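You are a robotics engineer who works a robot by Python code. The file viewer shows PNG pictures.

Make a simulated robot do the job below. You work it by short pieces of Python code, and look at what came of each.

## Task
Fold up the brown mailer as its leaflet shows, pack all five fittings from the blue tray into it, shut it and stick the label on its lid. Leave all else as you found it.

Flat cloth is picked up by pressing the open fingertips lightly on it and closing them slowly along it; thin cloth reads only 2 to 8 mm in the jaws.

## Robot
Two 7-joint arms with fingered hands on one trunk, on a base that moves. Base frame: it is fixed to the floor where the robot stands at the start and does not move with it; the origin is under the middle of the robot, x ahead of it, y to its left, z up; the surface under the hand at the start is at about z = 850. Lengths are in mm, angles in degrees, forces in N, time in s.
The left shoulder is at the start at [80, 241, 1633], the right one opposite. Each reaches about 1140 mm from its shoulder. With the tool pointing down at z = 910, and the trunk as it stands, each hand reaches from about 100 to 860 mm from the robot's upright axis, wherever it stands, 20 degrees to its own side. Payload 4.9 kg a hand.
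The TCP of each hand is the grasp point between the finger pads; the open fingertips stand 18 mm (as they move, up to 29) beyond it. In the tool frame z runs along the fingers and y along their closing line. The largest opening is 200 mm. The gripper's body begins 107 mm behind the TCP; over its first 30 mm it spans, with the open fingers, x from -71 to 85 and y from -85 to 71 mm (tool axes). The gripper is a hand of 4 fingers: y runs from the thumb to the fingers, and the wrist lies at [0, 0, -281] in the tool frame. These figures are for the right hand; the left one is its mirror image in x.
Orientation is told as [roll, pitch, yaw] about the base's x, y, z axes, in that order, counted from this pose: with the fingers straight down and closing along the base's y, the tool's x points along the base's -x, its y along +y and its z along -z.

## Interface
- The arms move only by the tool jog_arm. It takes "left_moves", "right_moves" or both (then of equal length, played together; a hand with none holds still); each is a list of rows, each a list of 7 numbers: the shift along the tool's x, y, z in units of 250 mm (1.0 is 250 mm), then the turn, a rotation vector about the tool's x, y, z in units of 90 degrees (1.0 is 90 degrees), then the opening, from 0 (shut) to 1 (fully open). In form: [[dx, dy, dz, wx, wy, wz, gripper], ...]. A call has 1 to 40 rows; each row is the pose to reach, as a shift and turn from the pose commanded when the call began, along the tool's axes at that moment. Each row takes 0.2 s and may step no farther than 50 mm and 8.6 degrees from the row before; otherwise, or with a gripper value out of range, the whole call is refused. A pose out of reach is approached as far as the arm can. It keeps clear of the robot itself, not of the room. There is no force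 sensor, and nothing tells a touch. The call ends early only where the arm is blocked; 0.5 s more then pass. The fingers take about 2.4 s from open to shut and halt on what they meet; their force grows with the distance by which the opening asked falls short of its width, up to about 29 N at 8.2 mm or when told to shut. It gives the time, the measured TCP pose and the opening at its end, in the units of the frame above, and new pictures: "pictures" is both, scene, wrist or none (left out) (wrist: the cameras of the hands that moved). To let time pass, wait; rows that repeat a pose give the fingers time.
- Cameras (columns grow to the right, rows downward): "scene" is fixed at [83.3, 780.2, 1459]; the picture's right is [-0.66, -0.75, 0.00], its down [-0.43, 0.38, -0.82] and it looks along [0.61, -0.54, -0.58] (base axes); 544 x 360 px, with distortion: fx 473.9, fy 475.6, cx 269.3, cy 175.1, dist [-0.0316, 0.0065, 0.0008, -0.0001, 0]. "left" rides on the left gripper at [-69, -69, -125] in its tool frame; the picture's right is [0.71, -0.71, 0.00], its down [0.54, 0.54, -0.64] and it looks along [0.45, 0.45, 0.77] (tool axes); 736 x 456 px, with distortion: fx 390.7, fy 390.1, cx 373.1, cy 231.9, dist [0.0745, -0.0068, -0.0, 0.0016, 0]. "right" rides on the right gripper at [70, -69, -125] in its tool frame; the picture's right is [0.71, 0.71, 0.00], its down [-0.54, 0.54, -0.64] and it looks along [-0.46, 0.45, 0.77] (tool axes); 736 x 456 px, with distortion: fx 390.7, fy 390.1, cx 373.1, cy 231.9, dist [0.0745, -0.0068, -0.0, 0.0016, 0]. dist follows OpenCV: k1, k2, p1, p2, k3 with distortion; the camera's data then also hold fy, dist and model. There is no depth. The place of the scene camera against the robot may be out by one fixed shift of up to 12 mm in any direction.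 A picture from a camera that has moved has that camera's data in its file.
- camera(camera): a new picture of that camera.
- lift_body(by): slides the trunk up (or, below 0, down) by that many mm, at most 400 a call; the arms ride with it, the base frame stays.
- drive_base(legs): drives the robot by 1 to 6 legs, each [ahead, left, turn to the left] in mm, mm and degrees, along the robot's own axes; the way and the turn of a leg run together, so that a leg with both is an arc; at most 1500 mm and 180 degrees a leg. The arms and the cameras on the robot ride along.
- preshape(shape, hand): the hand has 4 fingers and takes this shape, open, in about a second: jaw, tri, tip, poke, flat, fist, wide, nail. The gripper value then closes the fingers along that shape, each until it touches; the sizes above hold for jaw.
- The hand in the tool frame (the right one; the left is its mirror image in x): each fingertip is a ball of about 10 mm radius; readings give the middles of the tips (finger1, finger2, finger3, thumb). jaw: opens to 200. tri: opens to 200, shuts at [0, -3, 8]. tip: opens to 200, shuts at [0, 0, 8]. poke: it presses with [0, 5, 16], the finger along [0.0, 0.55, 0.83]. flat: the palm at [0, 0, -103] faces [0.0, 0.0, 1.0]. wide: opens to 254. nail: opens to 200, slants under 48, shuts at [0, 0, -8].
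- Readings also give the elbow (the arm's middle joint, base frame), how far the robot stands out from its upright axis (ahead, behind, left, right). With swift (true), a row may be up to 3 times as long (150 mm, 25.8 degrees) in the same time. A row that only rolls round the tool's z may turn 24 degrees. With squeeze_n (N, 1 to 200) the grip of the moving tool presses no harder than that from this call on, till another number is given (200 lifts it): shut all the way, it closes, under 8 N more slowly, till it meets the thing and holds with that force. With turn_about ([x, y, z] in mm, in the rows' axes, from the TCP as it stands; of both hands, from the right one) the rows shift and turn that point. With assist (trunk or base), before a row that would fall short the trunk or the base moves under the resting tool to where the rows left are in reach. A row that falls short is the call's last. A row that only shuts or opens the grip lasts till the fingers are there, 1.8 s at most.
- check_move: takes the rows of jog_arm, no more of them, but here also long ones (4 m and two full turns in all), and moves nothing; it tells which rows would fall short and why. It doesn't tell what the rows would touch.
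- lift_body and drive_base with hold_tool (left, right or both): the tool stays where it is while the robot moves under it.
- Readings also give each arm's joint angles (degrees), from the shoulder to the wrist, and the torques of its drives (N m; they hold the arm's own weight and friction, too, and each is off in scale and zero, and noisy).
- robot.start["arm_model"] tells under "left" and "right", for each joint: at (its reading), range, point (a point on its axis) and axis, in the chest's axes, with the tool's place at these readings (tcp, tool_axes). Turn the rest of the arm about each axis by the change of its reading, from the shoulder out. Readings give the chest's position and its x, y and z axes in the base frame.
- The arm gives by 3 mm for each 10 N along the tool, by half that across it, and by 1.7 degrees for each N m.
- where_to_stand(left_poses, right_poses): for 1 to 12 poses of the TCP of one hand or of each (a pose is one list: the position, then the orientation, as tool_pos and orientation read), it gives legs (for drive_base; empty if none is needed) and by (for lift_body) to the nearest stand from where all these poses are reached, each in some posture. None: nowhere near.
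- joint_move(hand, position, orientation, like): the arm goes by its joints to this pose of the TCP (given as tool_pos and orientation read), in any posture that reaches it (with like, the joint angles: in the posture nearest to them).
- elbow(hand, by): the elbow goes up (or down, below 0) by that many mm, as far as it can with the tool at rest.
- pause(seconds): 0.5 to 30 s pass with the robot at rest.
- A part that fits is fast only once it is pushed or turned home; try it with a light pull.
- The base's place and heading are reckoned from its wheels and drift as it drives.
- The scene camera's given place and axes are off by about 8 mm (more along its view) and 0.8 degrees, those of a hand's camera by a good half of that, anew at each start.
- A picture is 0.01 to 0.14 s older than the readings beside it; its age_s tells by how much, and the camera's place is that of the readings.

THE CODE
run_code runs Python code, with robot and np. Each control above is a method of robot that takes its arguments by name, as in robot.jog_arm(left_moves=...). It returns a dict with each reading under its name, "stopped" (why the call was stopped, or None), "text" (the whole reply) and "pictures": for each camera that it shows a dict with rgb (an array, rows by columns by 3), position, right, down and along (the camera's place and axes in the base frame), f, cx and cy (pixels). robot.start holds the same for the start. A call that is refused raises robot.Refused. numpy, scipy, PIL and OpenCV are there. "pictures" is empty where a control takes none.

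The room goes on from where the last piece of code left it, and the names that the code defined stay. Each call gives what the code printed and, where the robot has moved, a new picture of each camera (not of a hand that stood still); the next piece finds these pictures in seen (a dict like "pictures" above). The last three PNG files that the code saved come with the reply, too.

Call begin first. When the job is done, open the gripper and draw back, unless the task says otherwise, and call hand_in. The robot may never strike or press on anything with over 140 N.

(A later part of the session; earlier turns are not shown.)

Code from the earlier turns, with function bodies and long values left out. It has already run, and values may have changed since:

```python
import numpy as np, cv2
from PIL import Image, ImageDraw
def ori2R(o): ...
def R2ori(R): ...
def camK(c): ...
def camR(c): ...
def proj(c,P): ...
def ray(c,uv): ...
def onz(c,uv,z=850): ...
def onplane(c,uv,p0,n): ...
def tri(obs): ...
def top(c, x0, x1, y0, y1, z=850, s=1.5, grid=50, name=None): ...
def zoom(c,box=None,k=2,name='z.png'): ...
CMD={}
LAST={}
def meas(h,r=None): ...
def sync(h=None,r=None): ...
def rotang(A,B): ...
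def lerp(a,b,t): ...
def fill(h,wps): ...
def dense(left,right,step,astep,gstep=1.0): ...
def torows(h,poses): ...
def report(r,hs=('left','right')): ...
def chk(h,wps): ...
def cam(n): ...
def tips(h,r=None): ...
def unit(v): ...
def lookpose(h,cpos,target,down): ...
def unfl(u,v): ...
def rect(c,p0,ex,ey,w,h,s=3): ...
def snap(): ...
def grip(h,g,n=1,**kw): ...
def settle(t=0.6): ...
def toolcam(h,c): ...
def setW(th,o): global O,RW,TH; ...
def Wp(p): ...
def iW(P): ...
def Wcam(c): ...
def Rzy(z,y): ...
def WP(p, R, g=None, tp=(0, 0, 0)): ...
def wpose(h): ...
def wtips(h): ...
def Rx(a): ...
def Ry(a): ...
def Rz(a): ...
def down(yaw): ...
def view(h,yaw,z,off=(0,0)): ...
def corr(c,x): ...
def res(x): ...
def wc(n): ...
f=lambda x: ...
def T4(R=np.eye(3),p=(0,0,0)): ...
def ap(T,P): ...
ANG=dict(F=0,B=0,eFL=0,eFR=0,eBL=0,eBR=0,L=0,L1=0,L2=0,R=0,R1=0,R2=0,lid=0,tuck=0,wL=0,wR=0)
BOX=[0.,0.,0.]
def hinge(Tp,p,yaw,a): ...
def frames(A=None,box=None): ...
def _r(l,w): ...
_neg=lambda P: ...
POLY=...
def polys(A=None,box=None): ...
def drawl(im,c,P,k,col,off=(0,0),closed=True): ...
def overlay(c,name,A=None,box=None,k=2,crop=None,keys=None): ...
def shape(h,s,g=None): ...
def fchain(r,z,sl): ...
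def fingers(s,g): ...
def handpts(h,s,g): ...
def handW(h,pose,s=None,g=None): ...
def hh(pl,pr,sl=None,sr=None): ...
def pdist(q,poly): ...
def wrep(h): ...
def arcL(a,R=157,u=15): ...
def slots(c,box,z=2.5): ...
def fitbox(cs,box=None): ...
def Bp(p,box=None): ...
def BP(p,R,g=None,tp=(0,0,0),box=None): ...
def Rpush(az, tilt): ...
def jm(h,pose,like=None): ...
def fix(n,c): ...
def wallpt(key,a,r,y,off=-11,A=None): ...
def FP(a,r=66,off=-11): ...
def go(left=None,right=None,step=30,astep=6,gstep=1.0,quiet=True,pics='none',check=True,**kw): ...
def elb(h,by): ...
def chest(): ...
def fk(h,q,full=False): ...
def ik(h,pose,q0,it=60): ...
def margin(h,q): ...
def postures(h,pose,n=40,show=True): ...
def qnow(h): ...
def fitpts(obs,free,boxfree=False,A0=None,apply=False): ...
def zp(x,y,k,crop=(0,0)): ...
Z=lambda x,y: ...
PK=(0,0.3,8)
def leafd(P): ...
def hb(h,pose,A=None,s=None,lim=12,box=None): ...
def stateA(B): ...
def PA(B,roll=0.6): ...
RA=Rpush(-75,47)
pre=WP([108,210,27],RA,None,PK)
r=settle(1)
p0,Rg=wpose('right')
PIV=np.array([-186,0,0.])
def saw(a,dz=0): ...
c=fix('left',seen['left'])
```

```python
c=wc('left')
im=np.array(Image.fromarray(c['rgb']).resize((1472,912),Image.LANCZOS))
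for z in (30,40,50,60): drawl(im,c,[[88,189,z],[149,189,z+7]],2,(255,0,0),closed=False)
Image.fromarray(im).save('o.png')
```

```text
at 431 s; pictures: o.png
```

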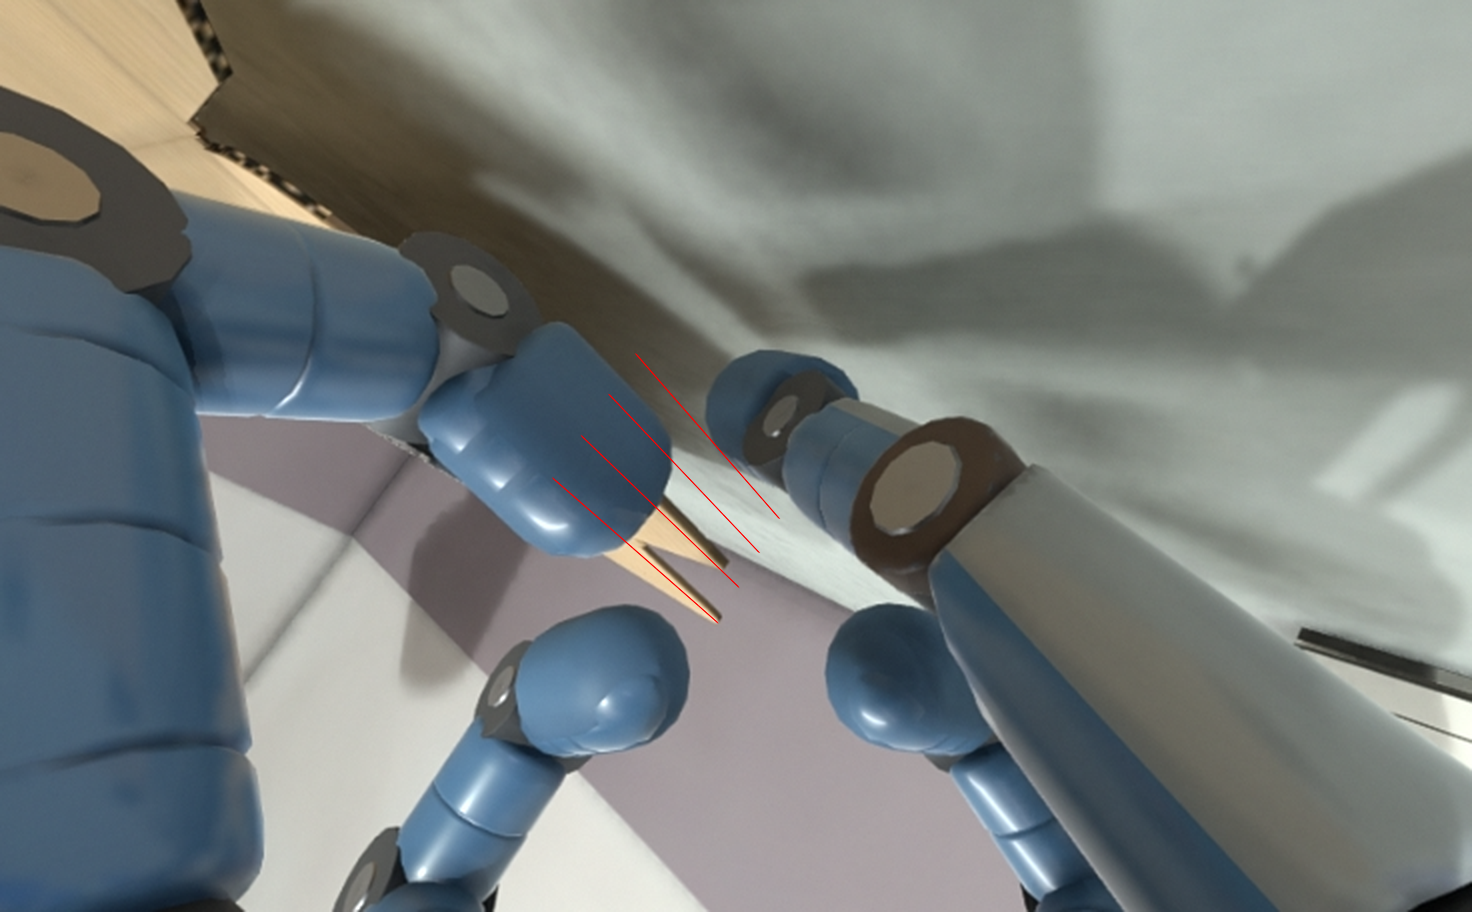

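```python
go(left=[WP([110,171,32],RA,None,PK)],step=10)
go(right=[saw(a) for a in (12,8,4,0)],step=6)
grip('right',0.72,squeeze_n=200); settle(1.0)
HOLD=BP([-82,-30,17],down(45),0.72)
print(hb('right',HOLD))
go(right=[BP([-82,-30,30],down(45))],step=10)
go(right=[BP([-82,-30,16],down(45))],step=4); settle(.5); wrep('right')
overlay(wc('right'),'o.png',dict(B=10,lid=5))
```

```text
['floor:f3.2 -4', 'floor:f4.2 -4', 'table:f1.2 -1']
right meas [-220.3  -26.    19.4] cmd [-220.2  -26.6   16. ] 1.7deg w 143.3 tips [[-277.9, -83.6, 9.5], [-277.4, 32.5, 10.2], [-162.0, 30.5, 13.1], [-162.8, -82.9, 12.2]]
at 440 s; pictures: scene, right, left, o.png
```

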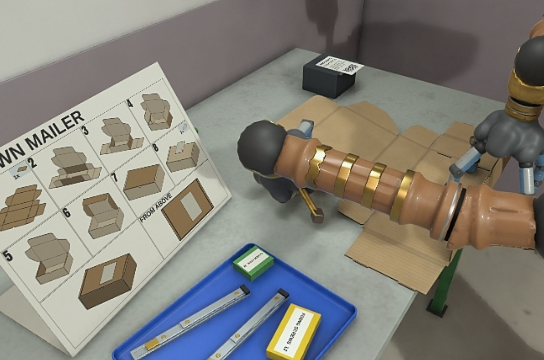

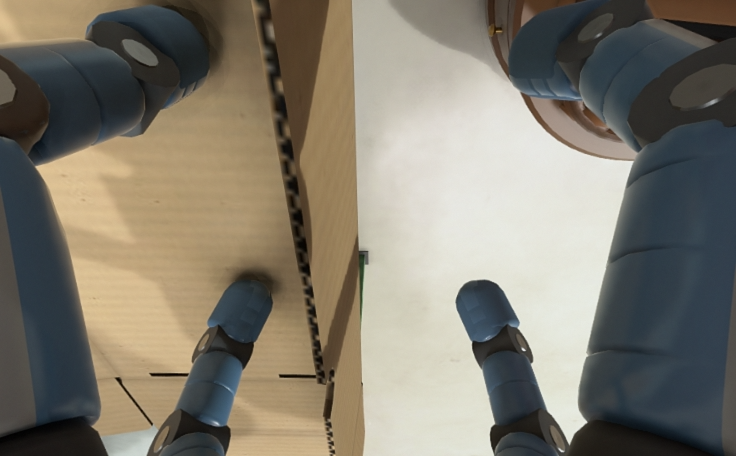

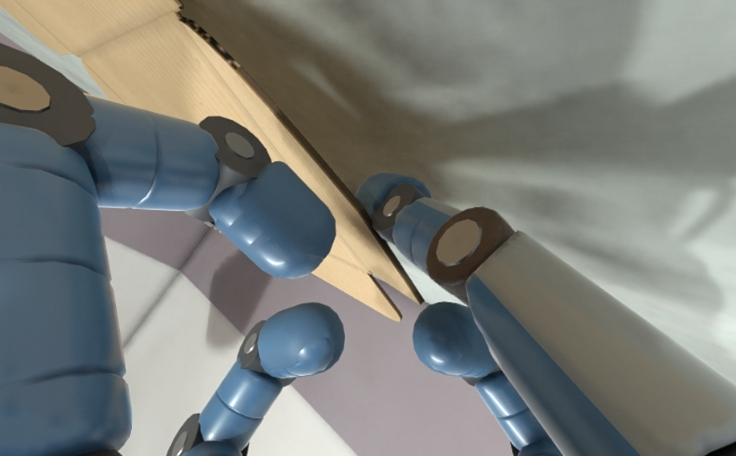

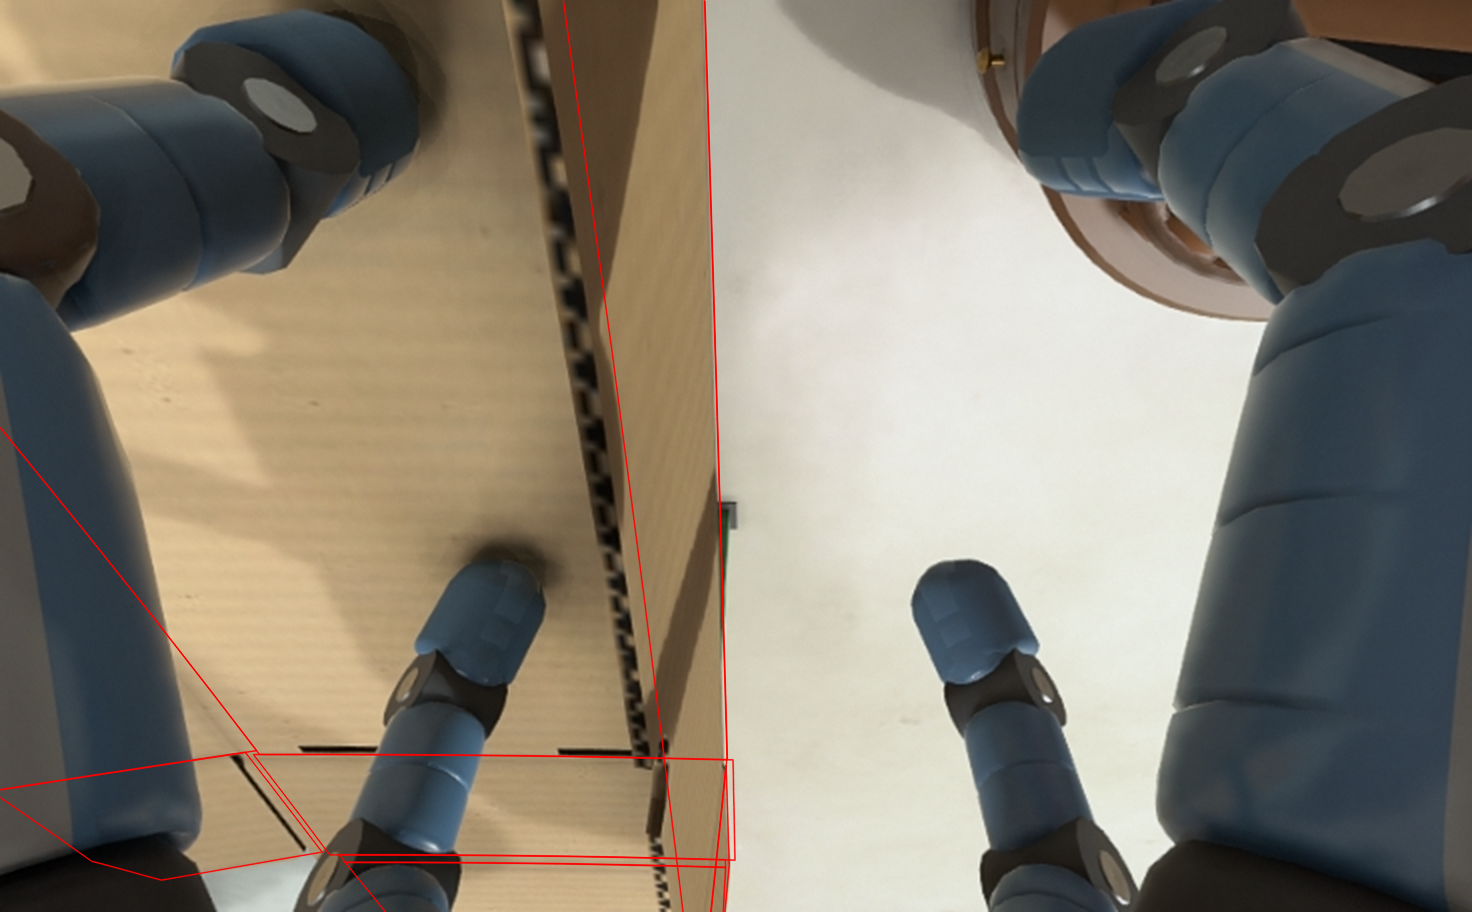

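```python
go(right=[BP([-82,-30,31],down(45)),BP([-45,-10,31],down(45))],step=10)
go(right=[BP([-45,-10,15],down(45))],step=4); settle(.5); wrep('right')
def PA(B,roll=0.6):
    A=stateA(B); p=ap(frames(A)['wL'],[50,-92,-11.5]); R=Ry(-(B+A['lid'])*roll)@Rpush(-75,50); return WP(p,R,None,PK),A
go(left=[PA(B)[0] for B in (13,20,27,35)],step=10); settle(.5); wrep('left')
overlay(wc('scene'),'o.png',stateA(35),k=3,crop=(220,30,544,330))
overlay(wc('left'),'o2.png',stateA(35),k=1.5)
```

```text
!! err right [ 0.69 -0.78  3.2 ] 2.0
right meas [-182.3   -7.8   18.4] cmd [-183.1   -6.8   15. ] 2.2deg w 144.2 tips [[-239.9, -65.3, 7.9], [-239.2, 50.9, 8.6], [-123.4, 50.5, 13.6], [-124.1, -66.9, 12.9]]
left meas [ 68.1 176.1 116. ] cmd [ 69.3 176.8 116.1] 0.3deg w 0.0 tips [[21.7, 195.9, 119.1], [43.5, 182.5, 160.1], [79.7, 213.1, 149.3], [72.0, 170.6, 112.0]]
at 447 s; pictures: scene, right, left, o.png, o2.png
```

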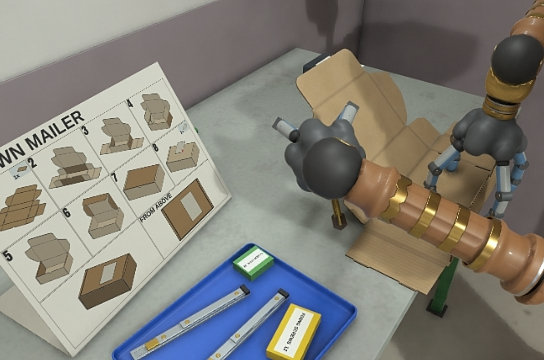

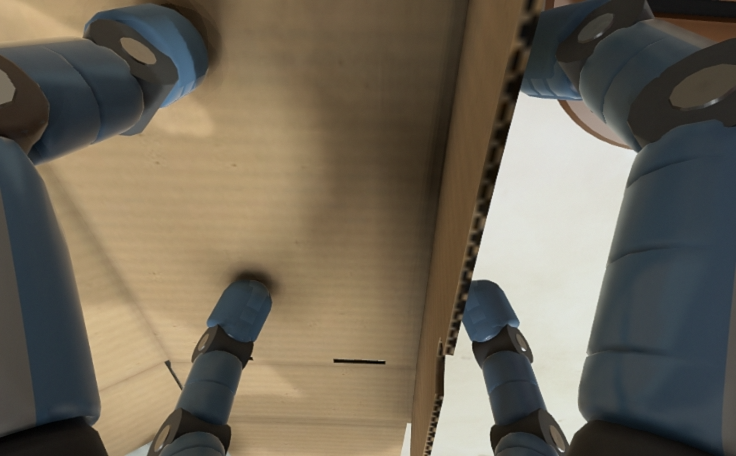

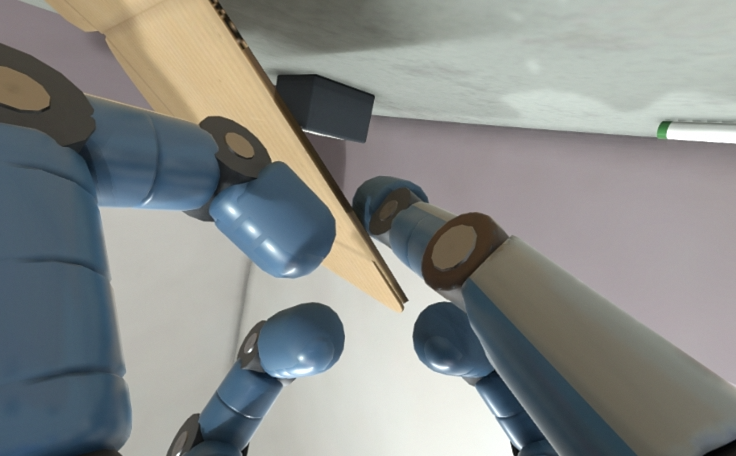

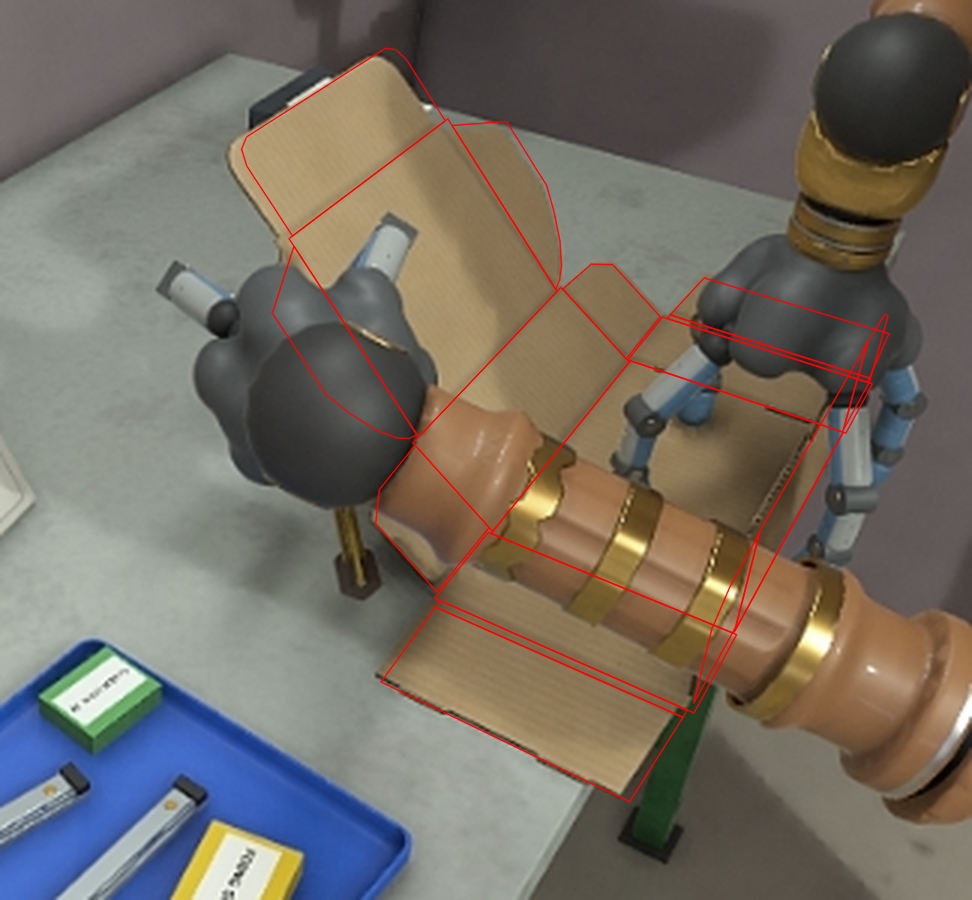

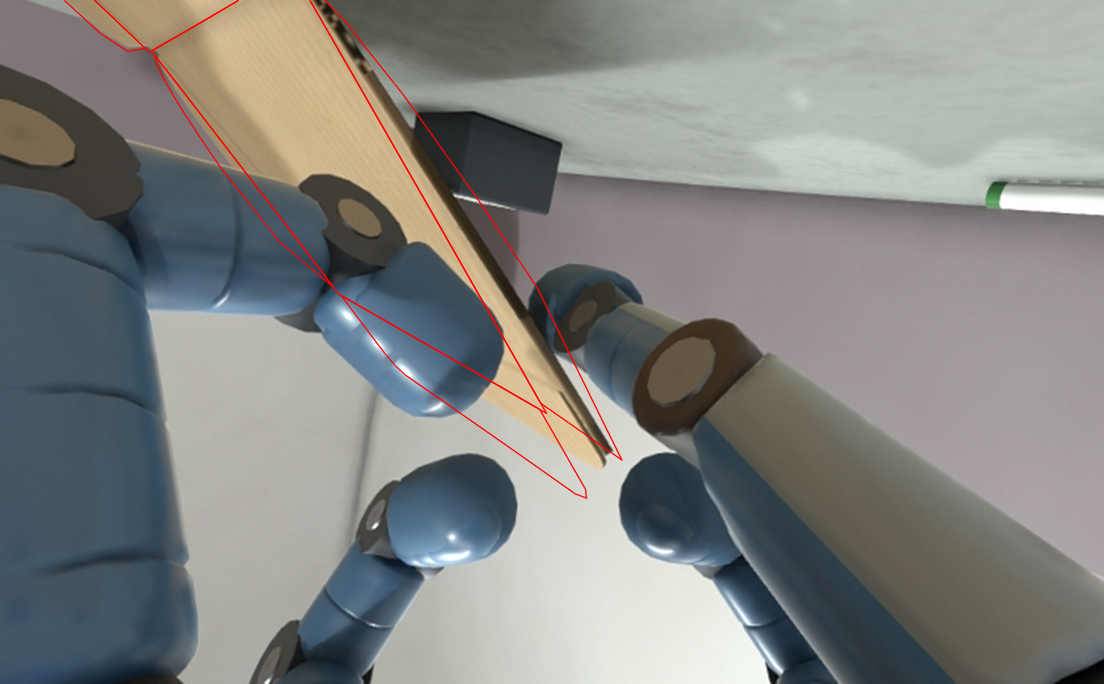

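```python
def PA(B,roll=0.6):
    A=stateA(B); A['wL']=A['wL']+10; p=ap(frames(A)['wL'],[48,-92,-11.5]); R=Ry(-(B+A['lid'])*roll)@Rpush(-75,50); return WP(p,R,None,PK),A
for B in (45,65,85): print(hb('left',*PA(B)))
go(left=[PA(B)[0] for B in (42,50,58,65)],step=10); settle(.5); wrep('left')
overlay(wc('scene'),'o.png',PA(65)[1],k=3,crop=(220,0,544,330))
overlay(wc('left'),'o2.png',PA(65)[1],k=1.5)
```

```text
['wL:f4.2 -4']
['wL:f4.2 -3']
['wL:f2.2 7', 'wL:f4.2 -3']
left meas [-24.5 174.9 169.3] cmd [-24.4 174.4 167.5] 0.5deg w 0.0 tips [[-69.1, 194.3, 155.5], [-63.5, 180.8, 201.6], [-26.1, 211.8, 204.7], [-20.3, 168.3, 167.3]]
at 451 s; pictures: scene, left, o.png, o2.png
```

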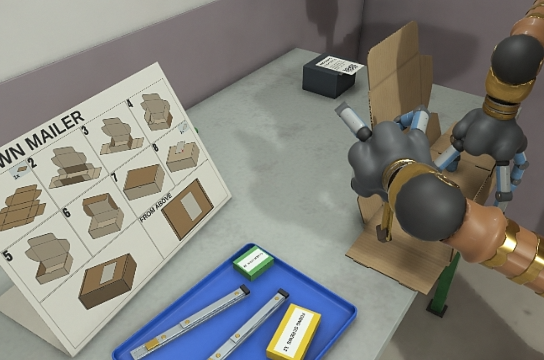

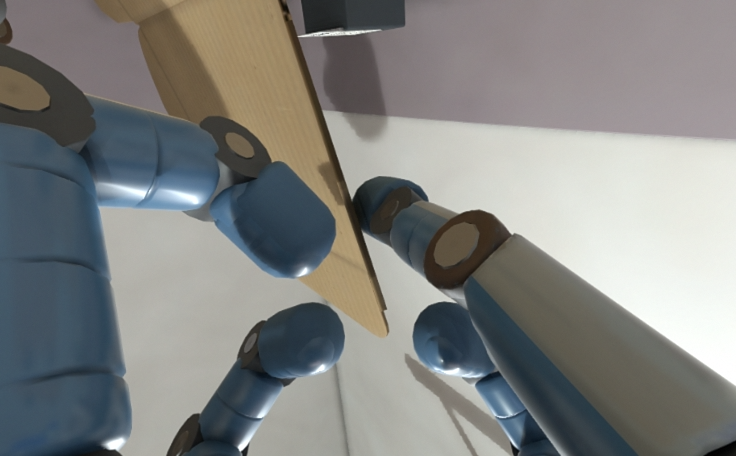

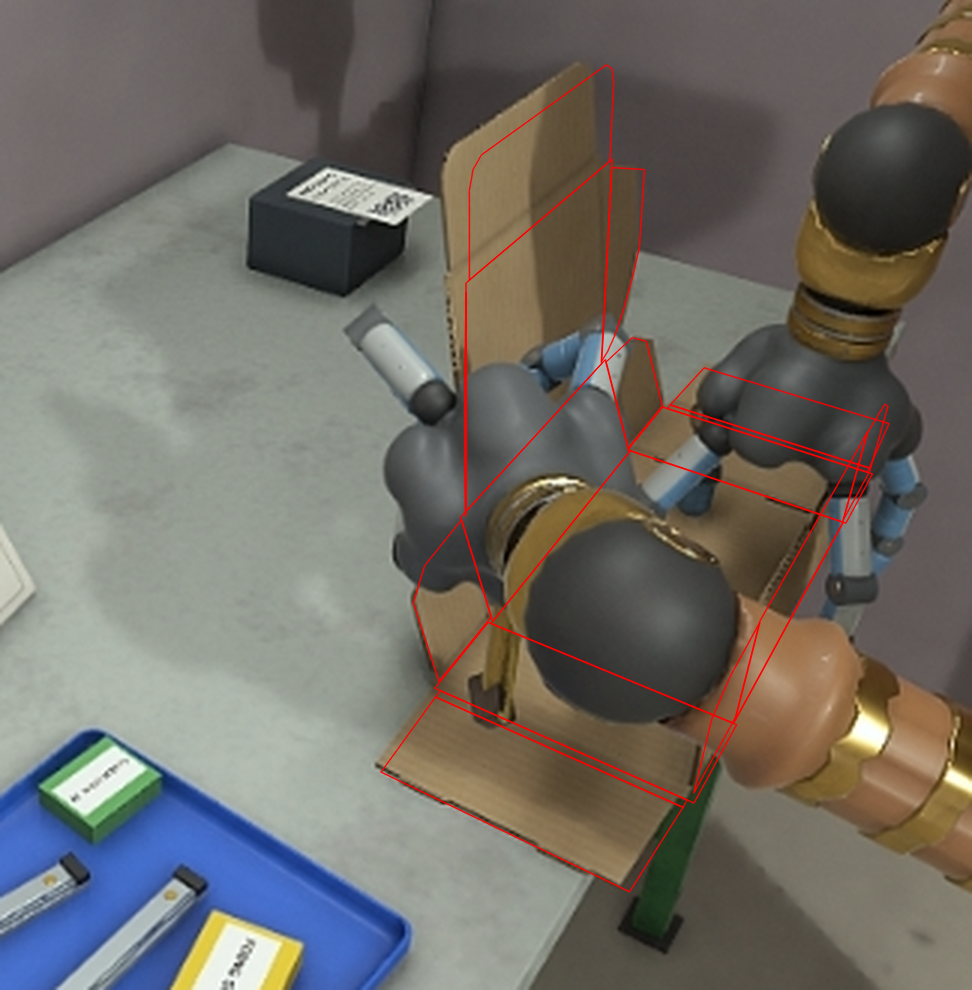

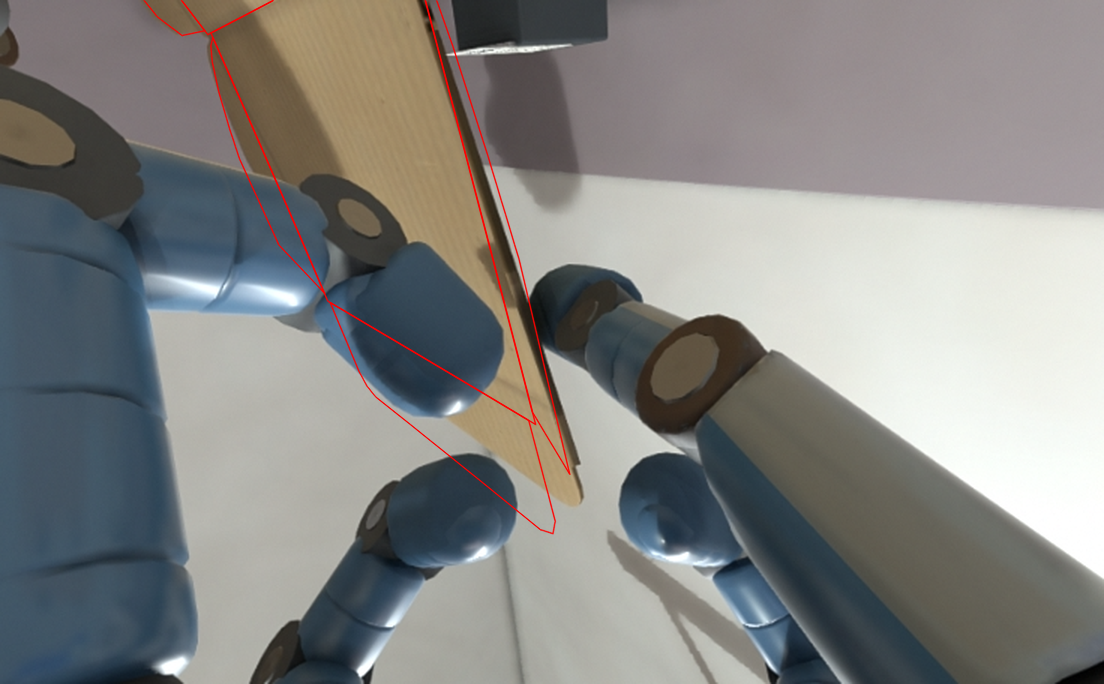

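```python
def PA(B,roll=0.6):
    A=stateA(B); A['wL']=A['wL']+16; A['lid']-=3; p=ap(frames(A)['wL'],[46,-92,-11.5]); R=Ry(-(B+A['lid'])*roll)@Rpush(-75,56); return WP(p,R,None,PK),A
for B in (70,85,95): print(hb('left',*PA(B)),hb('right',CMD['right'],PA(B)[1],lim=20))
go(left=[PA(B)[0] for B in (70,77,84)],step=10); settle(.5); wrep('left')
overlay(wc('scene'),'o.png',PA(84)[1],k=3,crop=(220,0,544,330))
overlay(wc('left'),'o2.png',PA(84)[1],k=1.5)
```

```text
['wL:f2.2 11', 'wL:f4.2 -3'] ['floor:f1.2 11', 'floor:f2.2 11', 'floor:f3.2 -6', 'floor:f4.2 -6', 'F:f1.2 11', 'F:f2.2 11', 'table:f1.2 -3']
['wL:f2.2 6', 'wL:f4.2 -2'] ['floor:f1.2 11', 'floor:f2.2 11', 'floor:f3.2 -6', 'floor:f4.2 -6', 'F:f1.2 11', 'F:f2.2 11', 'tuck:body 17', 'table:f1.2 -3']
['eFL:f1.0 4', 'wL:f2.2 3', 'wL:f4.2 -2'] ['floor:f1.2 11', 'floor:f2.2 11', 'floor:f3.2 -6', 'floor:f4.2 -6', 'F:f1.2 11', 'F:f2.2 11', 'lid:body 0', 'tuck:body -20', 'table:f1.2 -3']
left meas [-94.7 170.3 166. ] cmd [-94.6 170.4 164.3] 0.4deg w 0.0 tips [[-132.0, 192.0, 139.8], [-140.0, 181.6, 186.3], [-102.0, 209.7, 197.7], [-91.5, 163.9, 166.0]]
at 453 s; pictures: scene, left, o.png, o2.png
```

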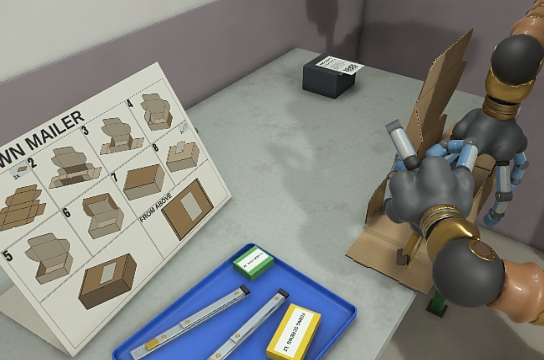

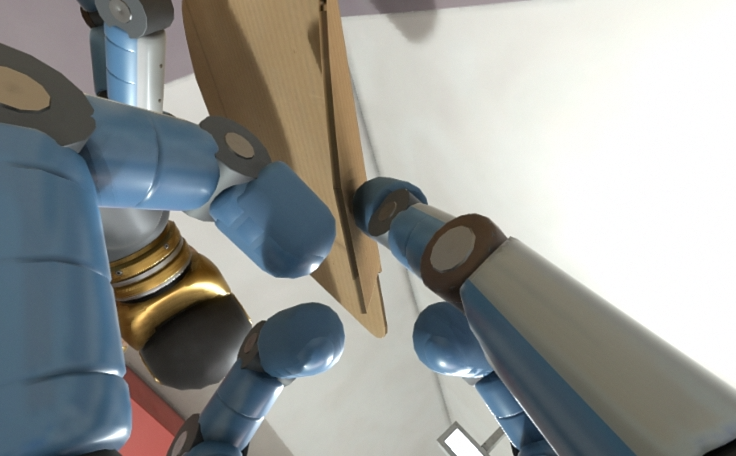

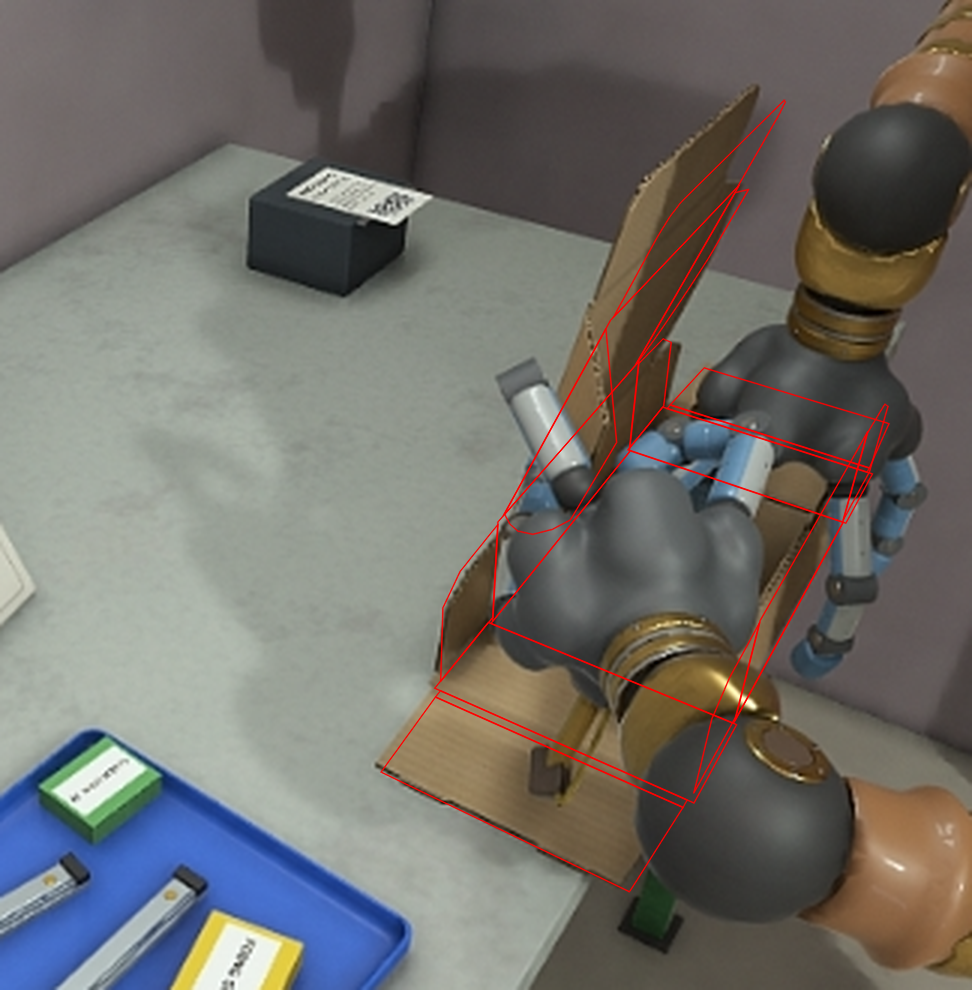

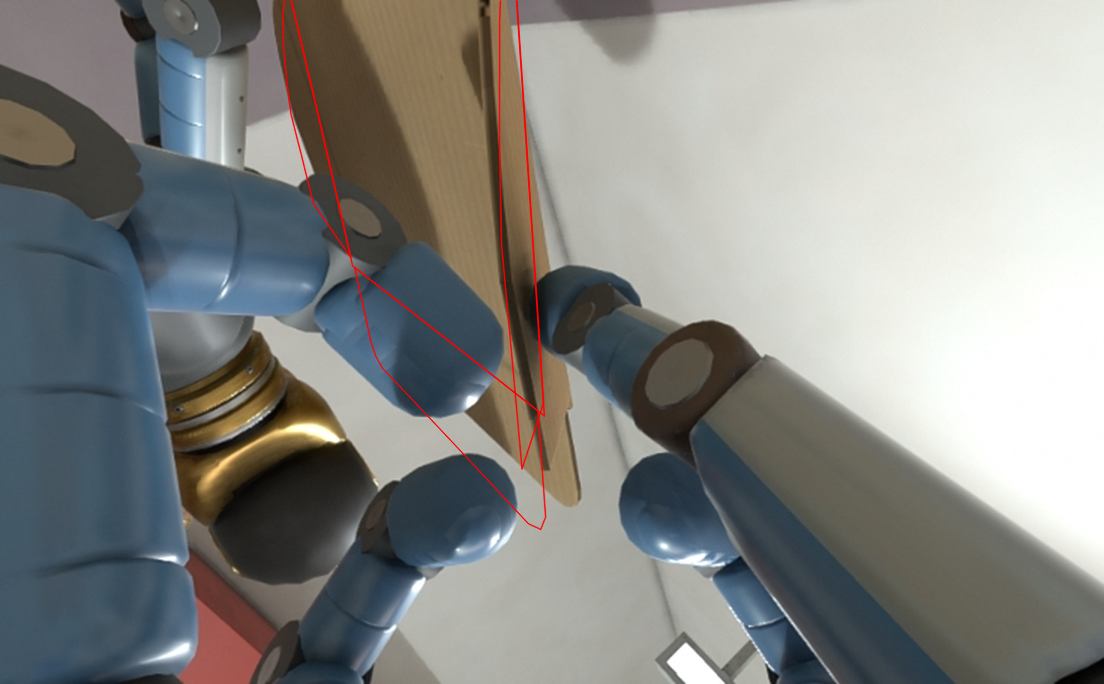

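```python
print(hb('left',*PA(92,0.5)))
go(left=[PA(88,0.55)[0],PA(92,0.5)[0]],step=8); settle(.5)
go(left=[PA(B,0.5)[0] for B in (84,75,65,55,45,38)],step=15); settle(.5)
p,R=wpose('left'); go(left=[WP(p+[5,55,-5],R)],step=15)
go(left=[WP([30,330,230],Rpush(-75,20))])
overlay(wc('scene'),'o.png',dict(B=57,lid=3,wL=15),k=3,crop=(220,0,544,330))
```

```text
['eFL:f1.0 5', 'wL:f2.2 -1', 'wL:f4.2 -2']
at 464 s; pictures: scene, left, o.png
```

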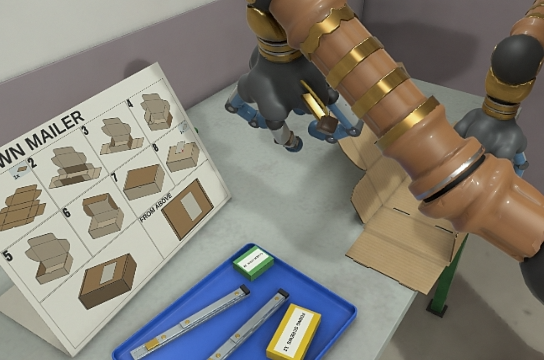

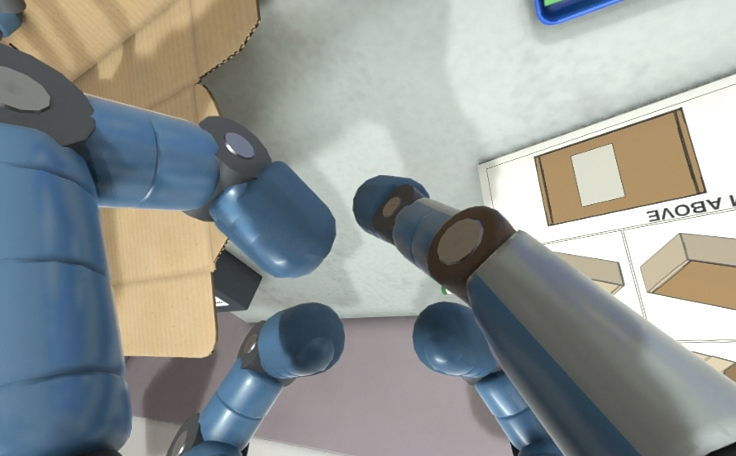

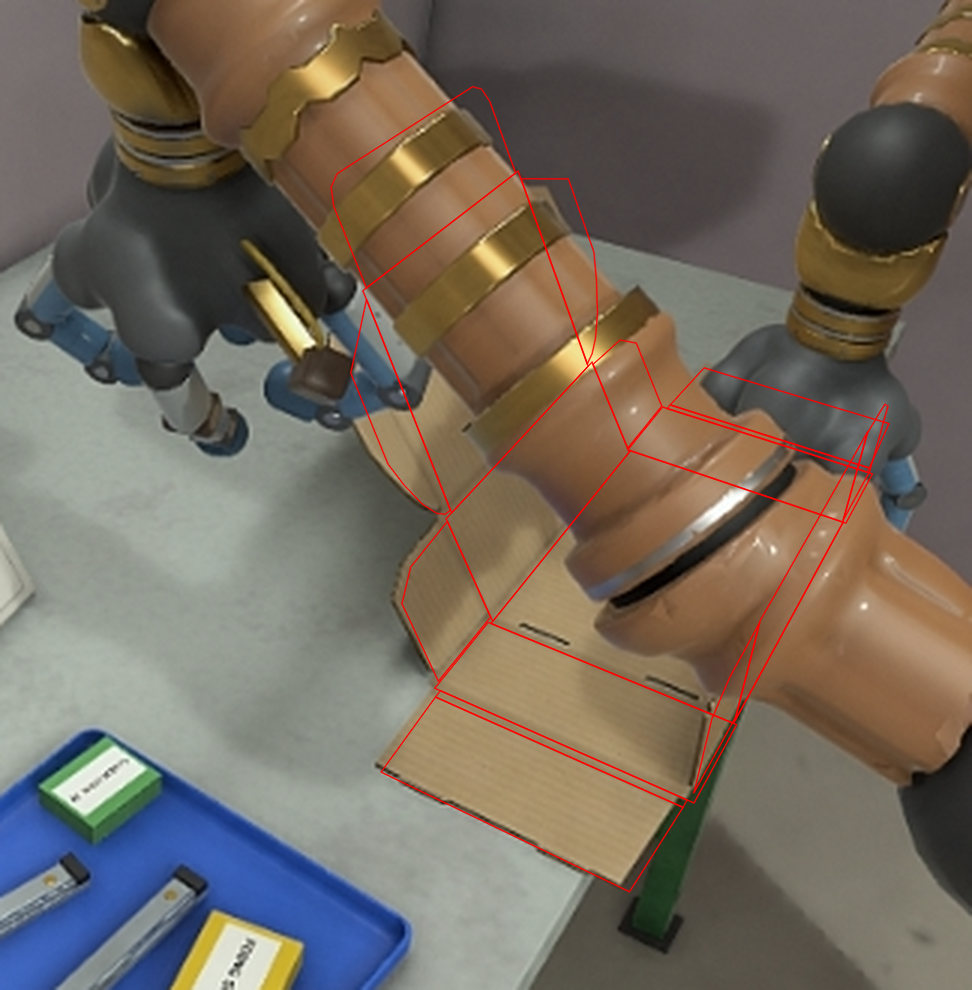

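```python
c=fix('left',seen['left']); cs=fix('scene',seen['scene']); Zs=lambda x,y:zp(x,y,3,(220,0))
fitpts([(c,'lid',(2,117.5),(199,83)),(c,'eBL',(77,-61),(258,22)),(c,'tuck',(71,97),(203,357)),(c,'tuck',(55,113),(216,340)),(cs,'eBL',(77,-61),Zs(394,600)),(cs,'floor',(43.15,122,1.2),Zs(545,634)),(cs,'floor',(-43.15,122,1.2),Zs(672,686))],['B','lid'],True,A0=dict(B=55,lid=0,wL=15),apply=False)
overlay(c,'o.png',dict(B=53,lid=1,wL=15),k=1.5)
```

```text
{'B': np.float64(52.0), 'lid': np.float64(1.8)} [-133.    -0.9    0.1] res 3.8
at 464 s; pictures: o.png
```

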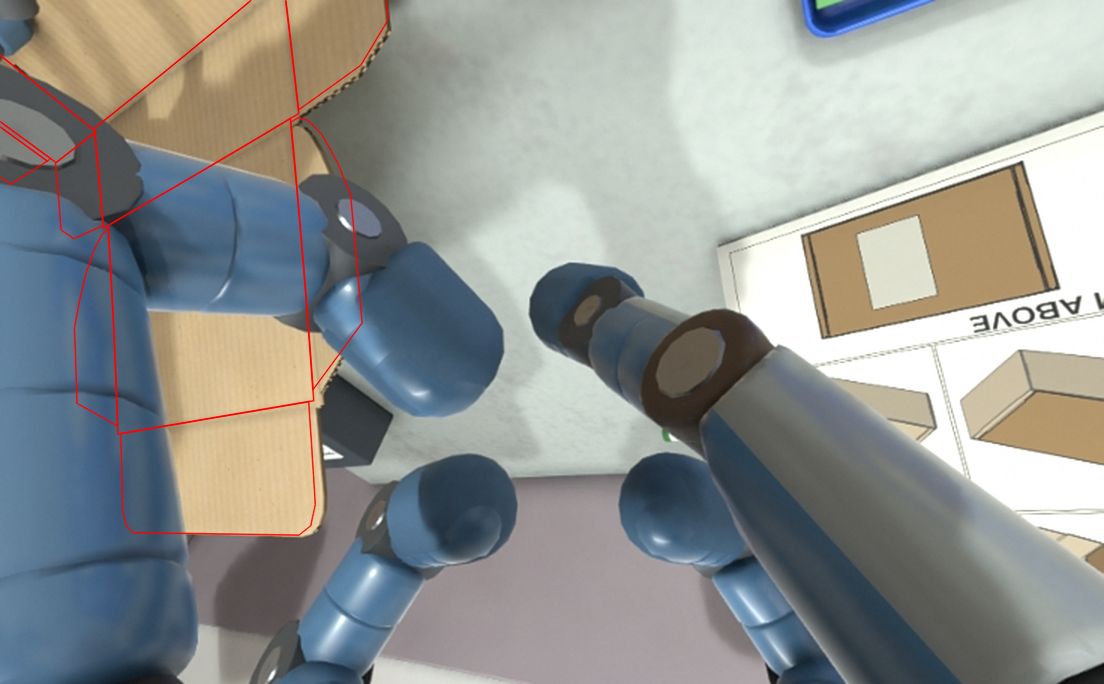

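```python
BOX[:]=[-135,1,-0.2]; ANG.update(B=52,lid=2,wL=22,F=94)
def armpts(h,q):
    E,P,A=fk(h,q,True); S,El,Wr=iW(P[1]),iW(P[3]),iW(P[5])
    pts=[np.r_[Wr,58]]+[np.r_[Wr+(El-Wr)*t,np.interp(t,[0,.6,1],[48,62,75])] for t in np.linspace(0.1,1,14)]+[np.r_[El+(S-El)*t,75] for t in np.linspace(0.1,1,8)]
    return np.array(pts)
def ab(h,q,A=None):
    P=armpts(h,q); T=frames(A); d={k:(pdist(ap(np.linalg.inv(T[k]),P[:,:3]),POLY[k])-P[:,3]).min() for k in POLY}
    d['leaf']=(leafd(P[:,:3])-P[:,3]).min(); d['table']=(P[:,2]-P[:,3]).min(); k=min(d,key=d.get); return k,round(d[k])
def HS(u,v,z,tilt=20,g=0.72):
    tp=down(45).T@[(10+100*g)*0.7071,0,0]+[0,0,8]; return BP([u,v,z],Ry(-tilt)@down(45),g,tp)
H2=HS(-22,5,8)
for B,l in ((110,0),(125,-5),(138,-15),(138,-22)): print(B,l,hb('right',H2,dict(B=B,lid=l),lim=8))
SF=(146,0,-13)   # left hand: finger3 is at +x
def PB(B,az=20,tilt=0,v=95,r=68,off=-11.5):
    p=ap(frames(dict(B=B))['B'],[r,v,off]); return WP(p,Rz(az)@Ry(tilt)@down(0),0.3,SF)
print(down(0)@SF)
q=qnow('left')
for B in (45,52,60,75,90,110,138):
    for az,t in ((15,3),):
        ps=PB(B,az,t); A=dict(B=max(B,52),lid=2 if B<120 else -15); q1=ik('left',ps,q)
        print(B,iW(ps[0]).round(),hb('left',ps,A,s='tip'),None if q1 is None else (q1.round(),ab('left',q1,A)))
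```

```text
110 0 ['floor:f3.2 -5', 'floor:f4.2 -5', 'table:f1.2 -42']
125 -5 ['floor:f3.2 -5', 'floor:f4.2 -5', 'table:f1.2 -42']
138 -15 ['floor:f3.2 -5', 'floor:f4.2 -5', 'table:f1.2 -42']
138 -22 ['floor:f3.2 -5', 'floor:f4.2 -5', 'table:f1.2 -42']
[-146.    0.   13.]
45 [143. 133.  21.] ['B:f3.2 8', 'lid:f3.1 8', 'lid:body 6', 'tuck:body -6', 'wL:body 6', 'table:f2.2 3'] None
52 [137. 133.  27.] ['B:f3.2 0', 'lid:f3.1 0', 'lid:body -2', 'tuck:body -5', 'wL:f3.0 6', 'wL:body -2', 'table:f2.2 9'] None
60 [130. 133.  34.] ['B:f3.2 0', 'lid:f3.2 1', 'wL:f3.1 12'] None
75 [115. 133.  44.] ['B:f3.2 0', 'lid:f3.2 4'] None
90 [ 98. 133.  49.] ['B:f3.2 0', 'lid:f3.2 5'] None
110 [ 74. 133.  49.] ['B:f3.2 0', 'lid:f3.2 5'] None
138 [ 44. 133.  35.] ['B:f3.2 0', 'lid:f3.2 5'] None
at 464 s; pictures: none, as the robot has not moved
```

```python
print(qnow('left'))
S=postures('left',PB(45,15,3)); print(); S2=postures('left',PB(138,15,3)); print(); S3=postures('right',H2); print(qnow('right'))
```

```text
[  37.3   46.3  -33.8   86.8   49.7 -115.4  -60.1]
[ -17   75  117   21 -109  -70  101] m 19 elbow [-231.  152.  449.]
[-17  68  72  21 115  78 -78] m 19 elbow [-240.  152.  422.]
[ -1  63 -36  21  34 -83 118] m 19 elbow [-239.  207.  407.]
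[-11  62  22  21 -19 -84 108] m 19 elbow [-244.  174.  403.]
[-18  71  89  21 -82 -75 101] m 19 elbow [-237.  150.  432.]
[-16  66  60  21 -53 -80 103] m 19 elbow [-241.  157.  416.]
[-13  79 146  20  39  66 -75] m 1 elbow [-225.  165.  461.]
[  -1   79 -146   20  -37   65  -62] m 1 elbow [-220.  204.  462.]
[  -4   62  -18   20 -163   84  -65] m 1 elbow [-241.  196.  404.]
[-11  62  20  20 163  84 -71] m 1 elbow [-243.  176.  404.]

[-42  67  92  67 -70 -83  79] m 32 elbow [-320.   -9.  404.]
[-37  85 121  67 -99 -63  76] m 26 elbow [-276.   -1.  519.]
[-42  59  79  67 122  90 -98] m 25 elbow [-334.    9.  359.]
[-38  50  61  67 -42 -98  89] m 17 elbow [-348.   50.  308.]
[  15   44  -44   67   31 -102  131] m 13 elbow [-324.  297.  279.]
[ -24   40   29   67  -18 -106  102] m 9 elbow [-354.  128.  262.]
[   2   39  -19   67   14 -106  121] m 9 elbow [-340.  238.  256.]
[-26  96 146  67  52  47 -96] m 1 elbow [-240.   59.  593.]
[  10   96 -146   67  -49   46  -40] m 1 elbow [-206.  296.  593.]
[   5   39  -24   67 -163  106  -57] m 1 elbow [-338.  249.  259.]

[  67  -40  -72  115  -36  -79 -141] m 26 elbow [-723.   29.  230.]
[  22   73 -124  115   38  -75  -24] m 23 elbow [-249. -368.  426.]
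[  38   -5  -70  115  -15  -96 -107] m 19 elbow [-649. -197.  133.]
[   9   -2  -44  115  -13  -97 -103] m 18 elbow [-635. -218.  132.]
[ -33   -2   -3  115  -12  -97 -102] m 18 elbow [-629. -226.  132.]
[ -69   -2   32  115  -11  -97 -101] m 18 elbow [-624. -233.  132.]
[ 63 -31 -75 115 148  84  47] m 16 elbow [-718.  -27.  192.]
[  38   44 -109  115 -158   93  127] m 6 elbow [-389. -401.  252.]
[-106   -4   67  115   -9  -98  -97] m 1 elbow [-610. -250.  133.]
[  81  -65  -61  115  -44  -60 -165] m 1 elbow [-681.  154.  372.]
[  27.1   72.3 -112.9  106.7   63.3  -73.7  -47.4]
at 464 s; pictures: none, as the robot has not moved
```

```python
go(right=[BP([-45,-10,34],down(45))],step=8)
go(right=[BP([-70,0,36],down(45)),HS(-22,10,25)],step=12); settle(.5); wrep('right')
go(right=[HS(-22,10,7)],step=4); settle(.5); wrep('right')
go(left=[WP([-20,380,200],down(-165))])
shape('left','jaw',0.1)
go(left=[WP([-20,380,200],down(-70)),WP([-20,380,200],down(25))],quiet=False)
for p in ([100,300,160],[110,285,45],[135,230,32],[155,170,28]):
    ps=WP(p,down(25),0.1); q1=ik('left',ps,qnow('left')); print(hb('left',ps,lim=20),None if q1 is None else (q1.round(),ab('left',q1)))
print(hb('left',WP([155,170,28],down(25),1.0),s='tip',lim=20))
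chk('left',[WP(p,down(25)) for p in ([100,300,160],[110,285,45],[135,230,32],[155,170,28])]+[PB(B,25,3) for B in (50,70,90,138)])
```

```text
right meas [-216.3   10.3   10.4] cmd [-214.2   11.3   12.7] 0.4deg w 143.9 tips [[-268.0, -47.4, -16.4], [-267.2, 68.8, -17.3], [-158.3, 68.2, 22.2], [-159.4, -48.8, 24.0]]
!! err right [-1.79  0.32  5.01] 1.7
right meas [-215.9   11.4    0.1] cmd [-214.2   11.3   -5.3] 2.0deg w 144.6 tips [[-266.6, -46.0, -29.4], [-266.3, 70.1, -28.0], [-158.5, 68.0, 15.3], [-158.9, -47.7, 13.4]]
left pos [ 460.4  381.2 1052.3] ori [-0.3  0.2 37.2] w 20.0 err [-0.1  0.1  2.3] 0.4deg q [  57   67  -78   94   67 -102  147]
[] (array([ 36.,  69., -76.,  66.,  66., -93., 142.]), ('tuck', 217))
[] (array([ 30.,  64., -78.,  54.,  62., -83., 138.]), ('wL', 127))
['table:f1.2 14'] (array([ 20.,  65., -77.,  43.,  63., -80., 137.]), ('tuck', 81))
['table:f1.2 10'] (array([  9.,  67., -74.,  29.,  65., -77., 134.]), ('tuck', 34))
['table:f2.2 10']
every row is in reach
left fingertips at the last pose, as now bent (base frame): [[576.0, 186.0, 878.0], [549.0, 190.0, 879.0], [546.0, 163.0, 880.0], [573.0, 158.0, 879.0]]
at 483 s; pictures: scene, right, left
```

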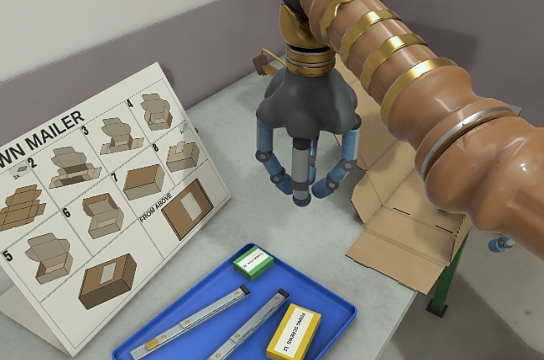

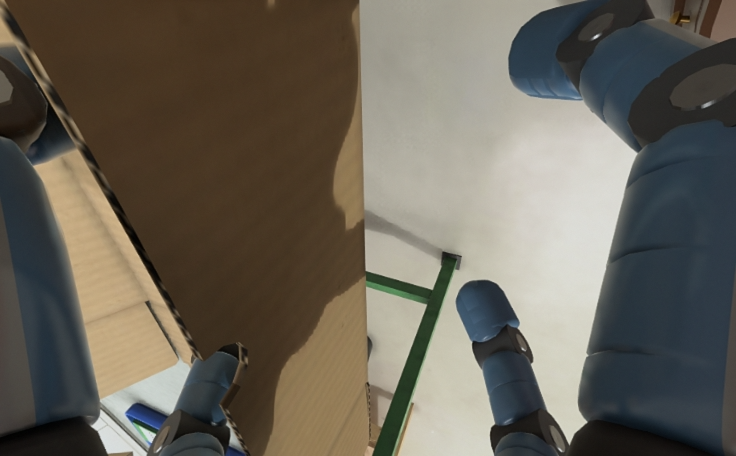

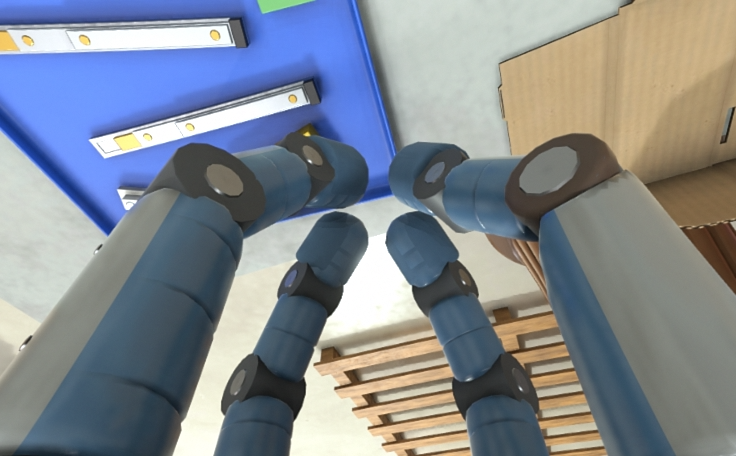

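```python
go(left=[WP(p,down(25)) for p in ([100,300,160],[110,285,50],[135,235,38],[152,178,36])],step=20,quiet=False)
shape('left','tip',0.3); wrep('left'); print(LAST['r']['left_fingertips'])
overlay(wc('left'),'o2.png',k=1.5)
```

```text
left pos [670.4 219.  886.8] ori [ 0.  -0.1 37.2] w 20.0 err [-1.  -1.1  0.8] 0.1deg q [ 15  66 -75  39  64 -80 138]
left meas [150.5 177.1  36.8] cmd [152. 178.  36.] 0.1deg w 60.3 tips [[274.4, 235.0, 42.5], [133.4, 212.4, 28.9], [20.3, 116.1, 47.5], [166.8, 142.2, 28.7]]
[[-136.7, 0.1, -5.5], [0.6, 39.2, 7.9], [143.8, -0.3, -11.0], [0.0, -38.5, 8.1]]
at 494 s; pictures: scene, left, o2.png
```

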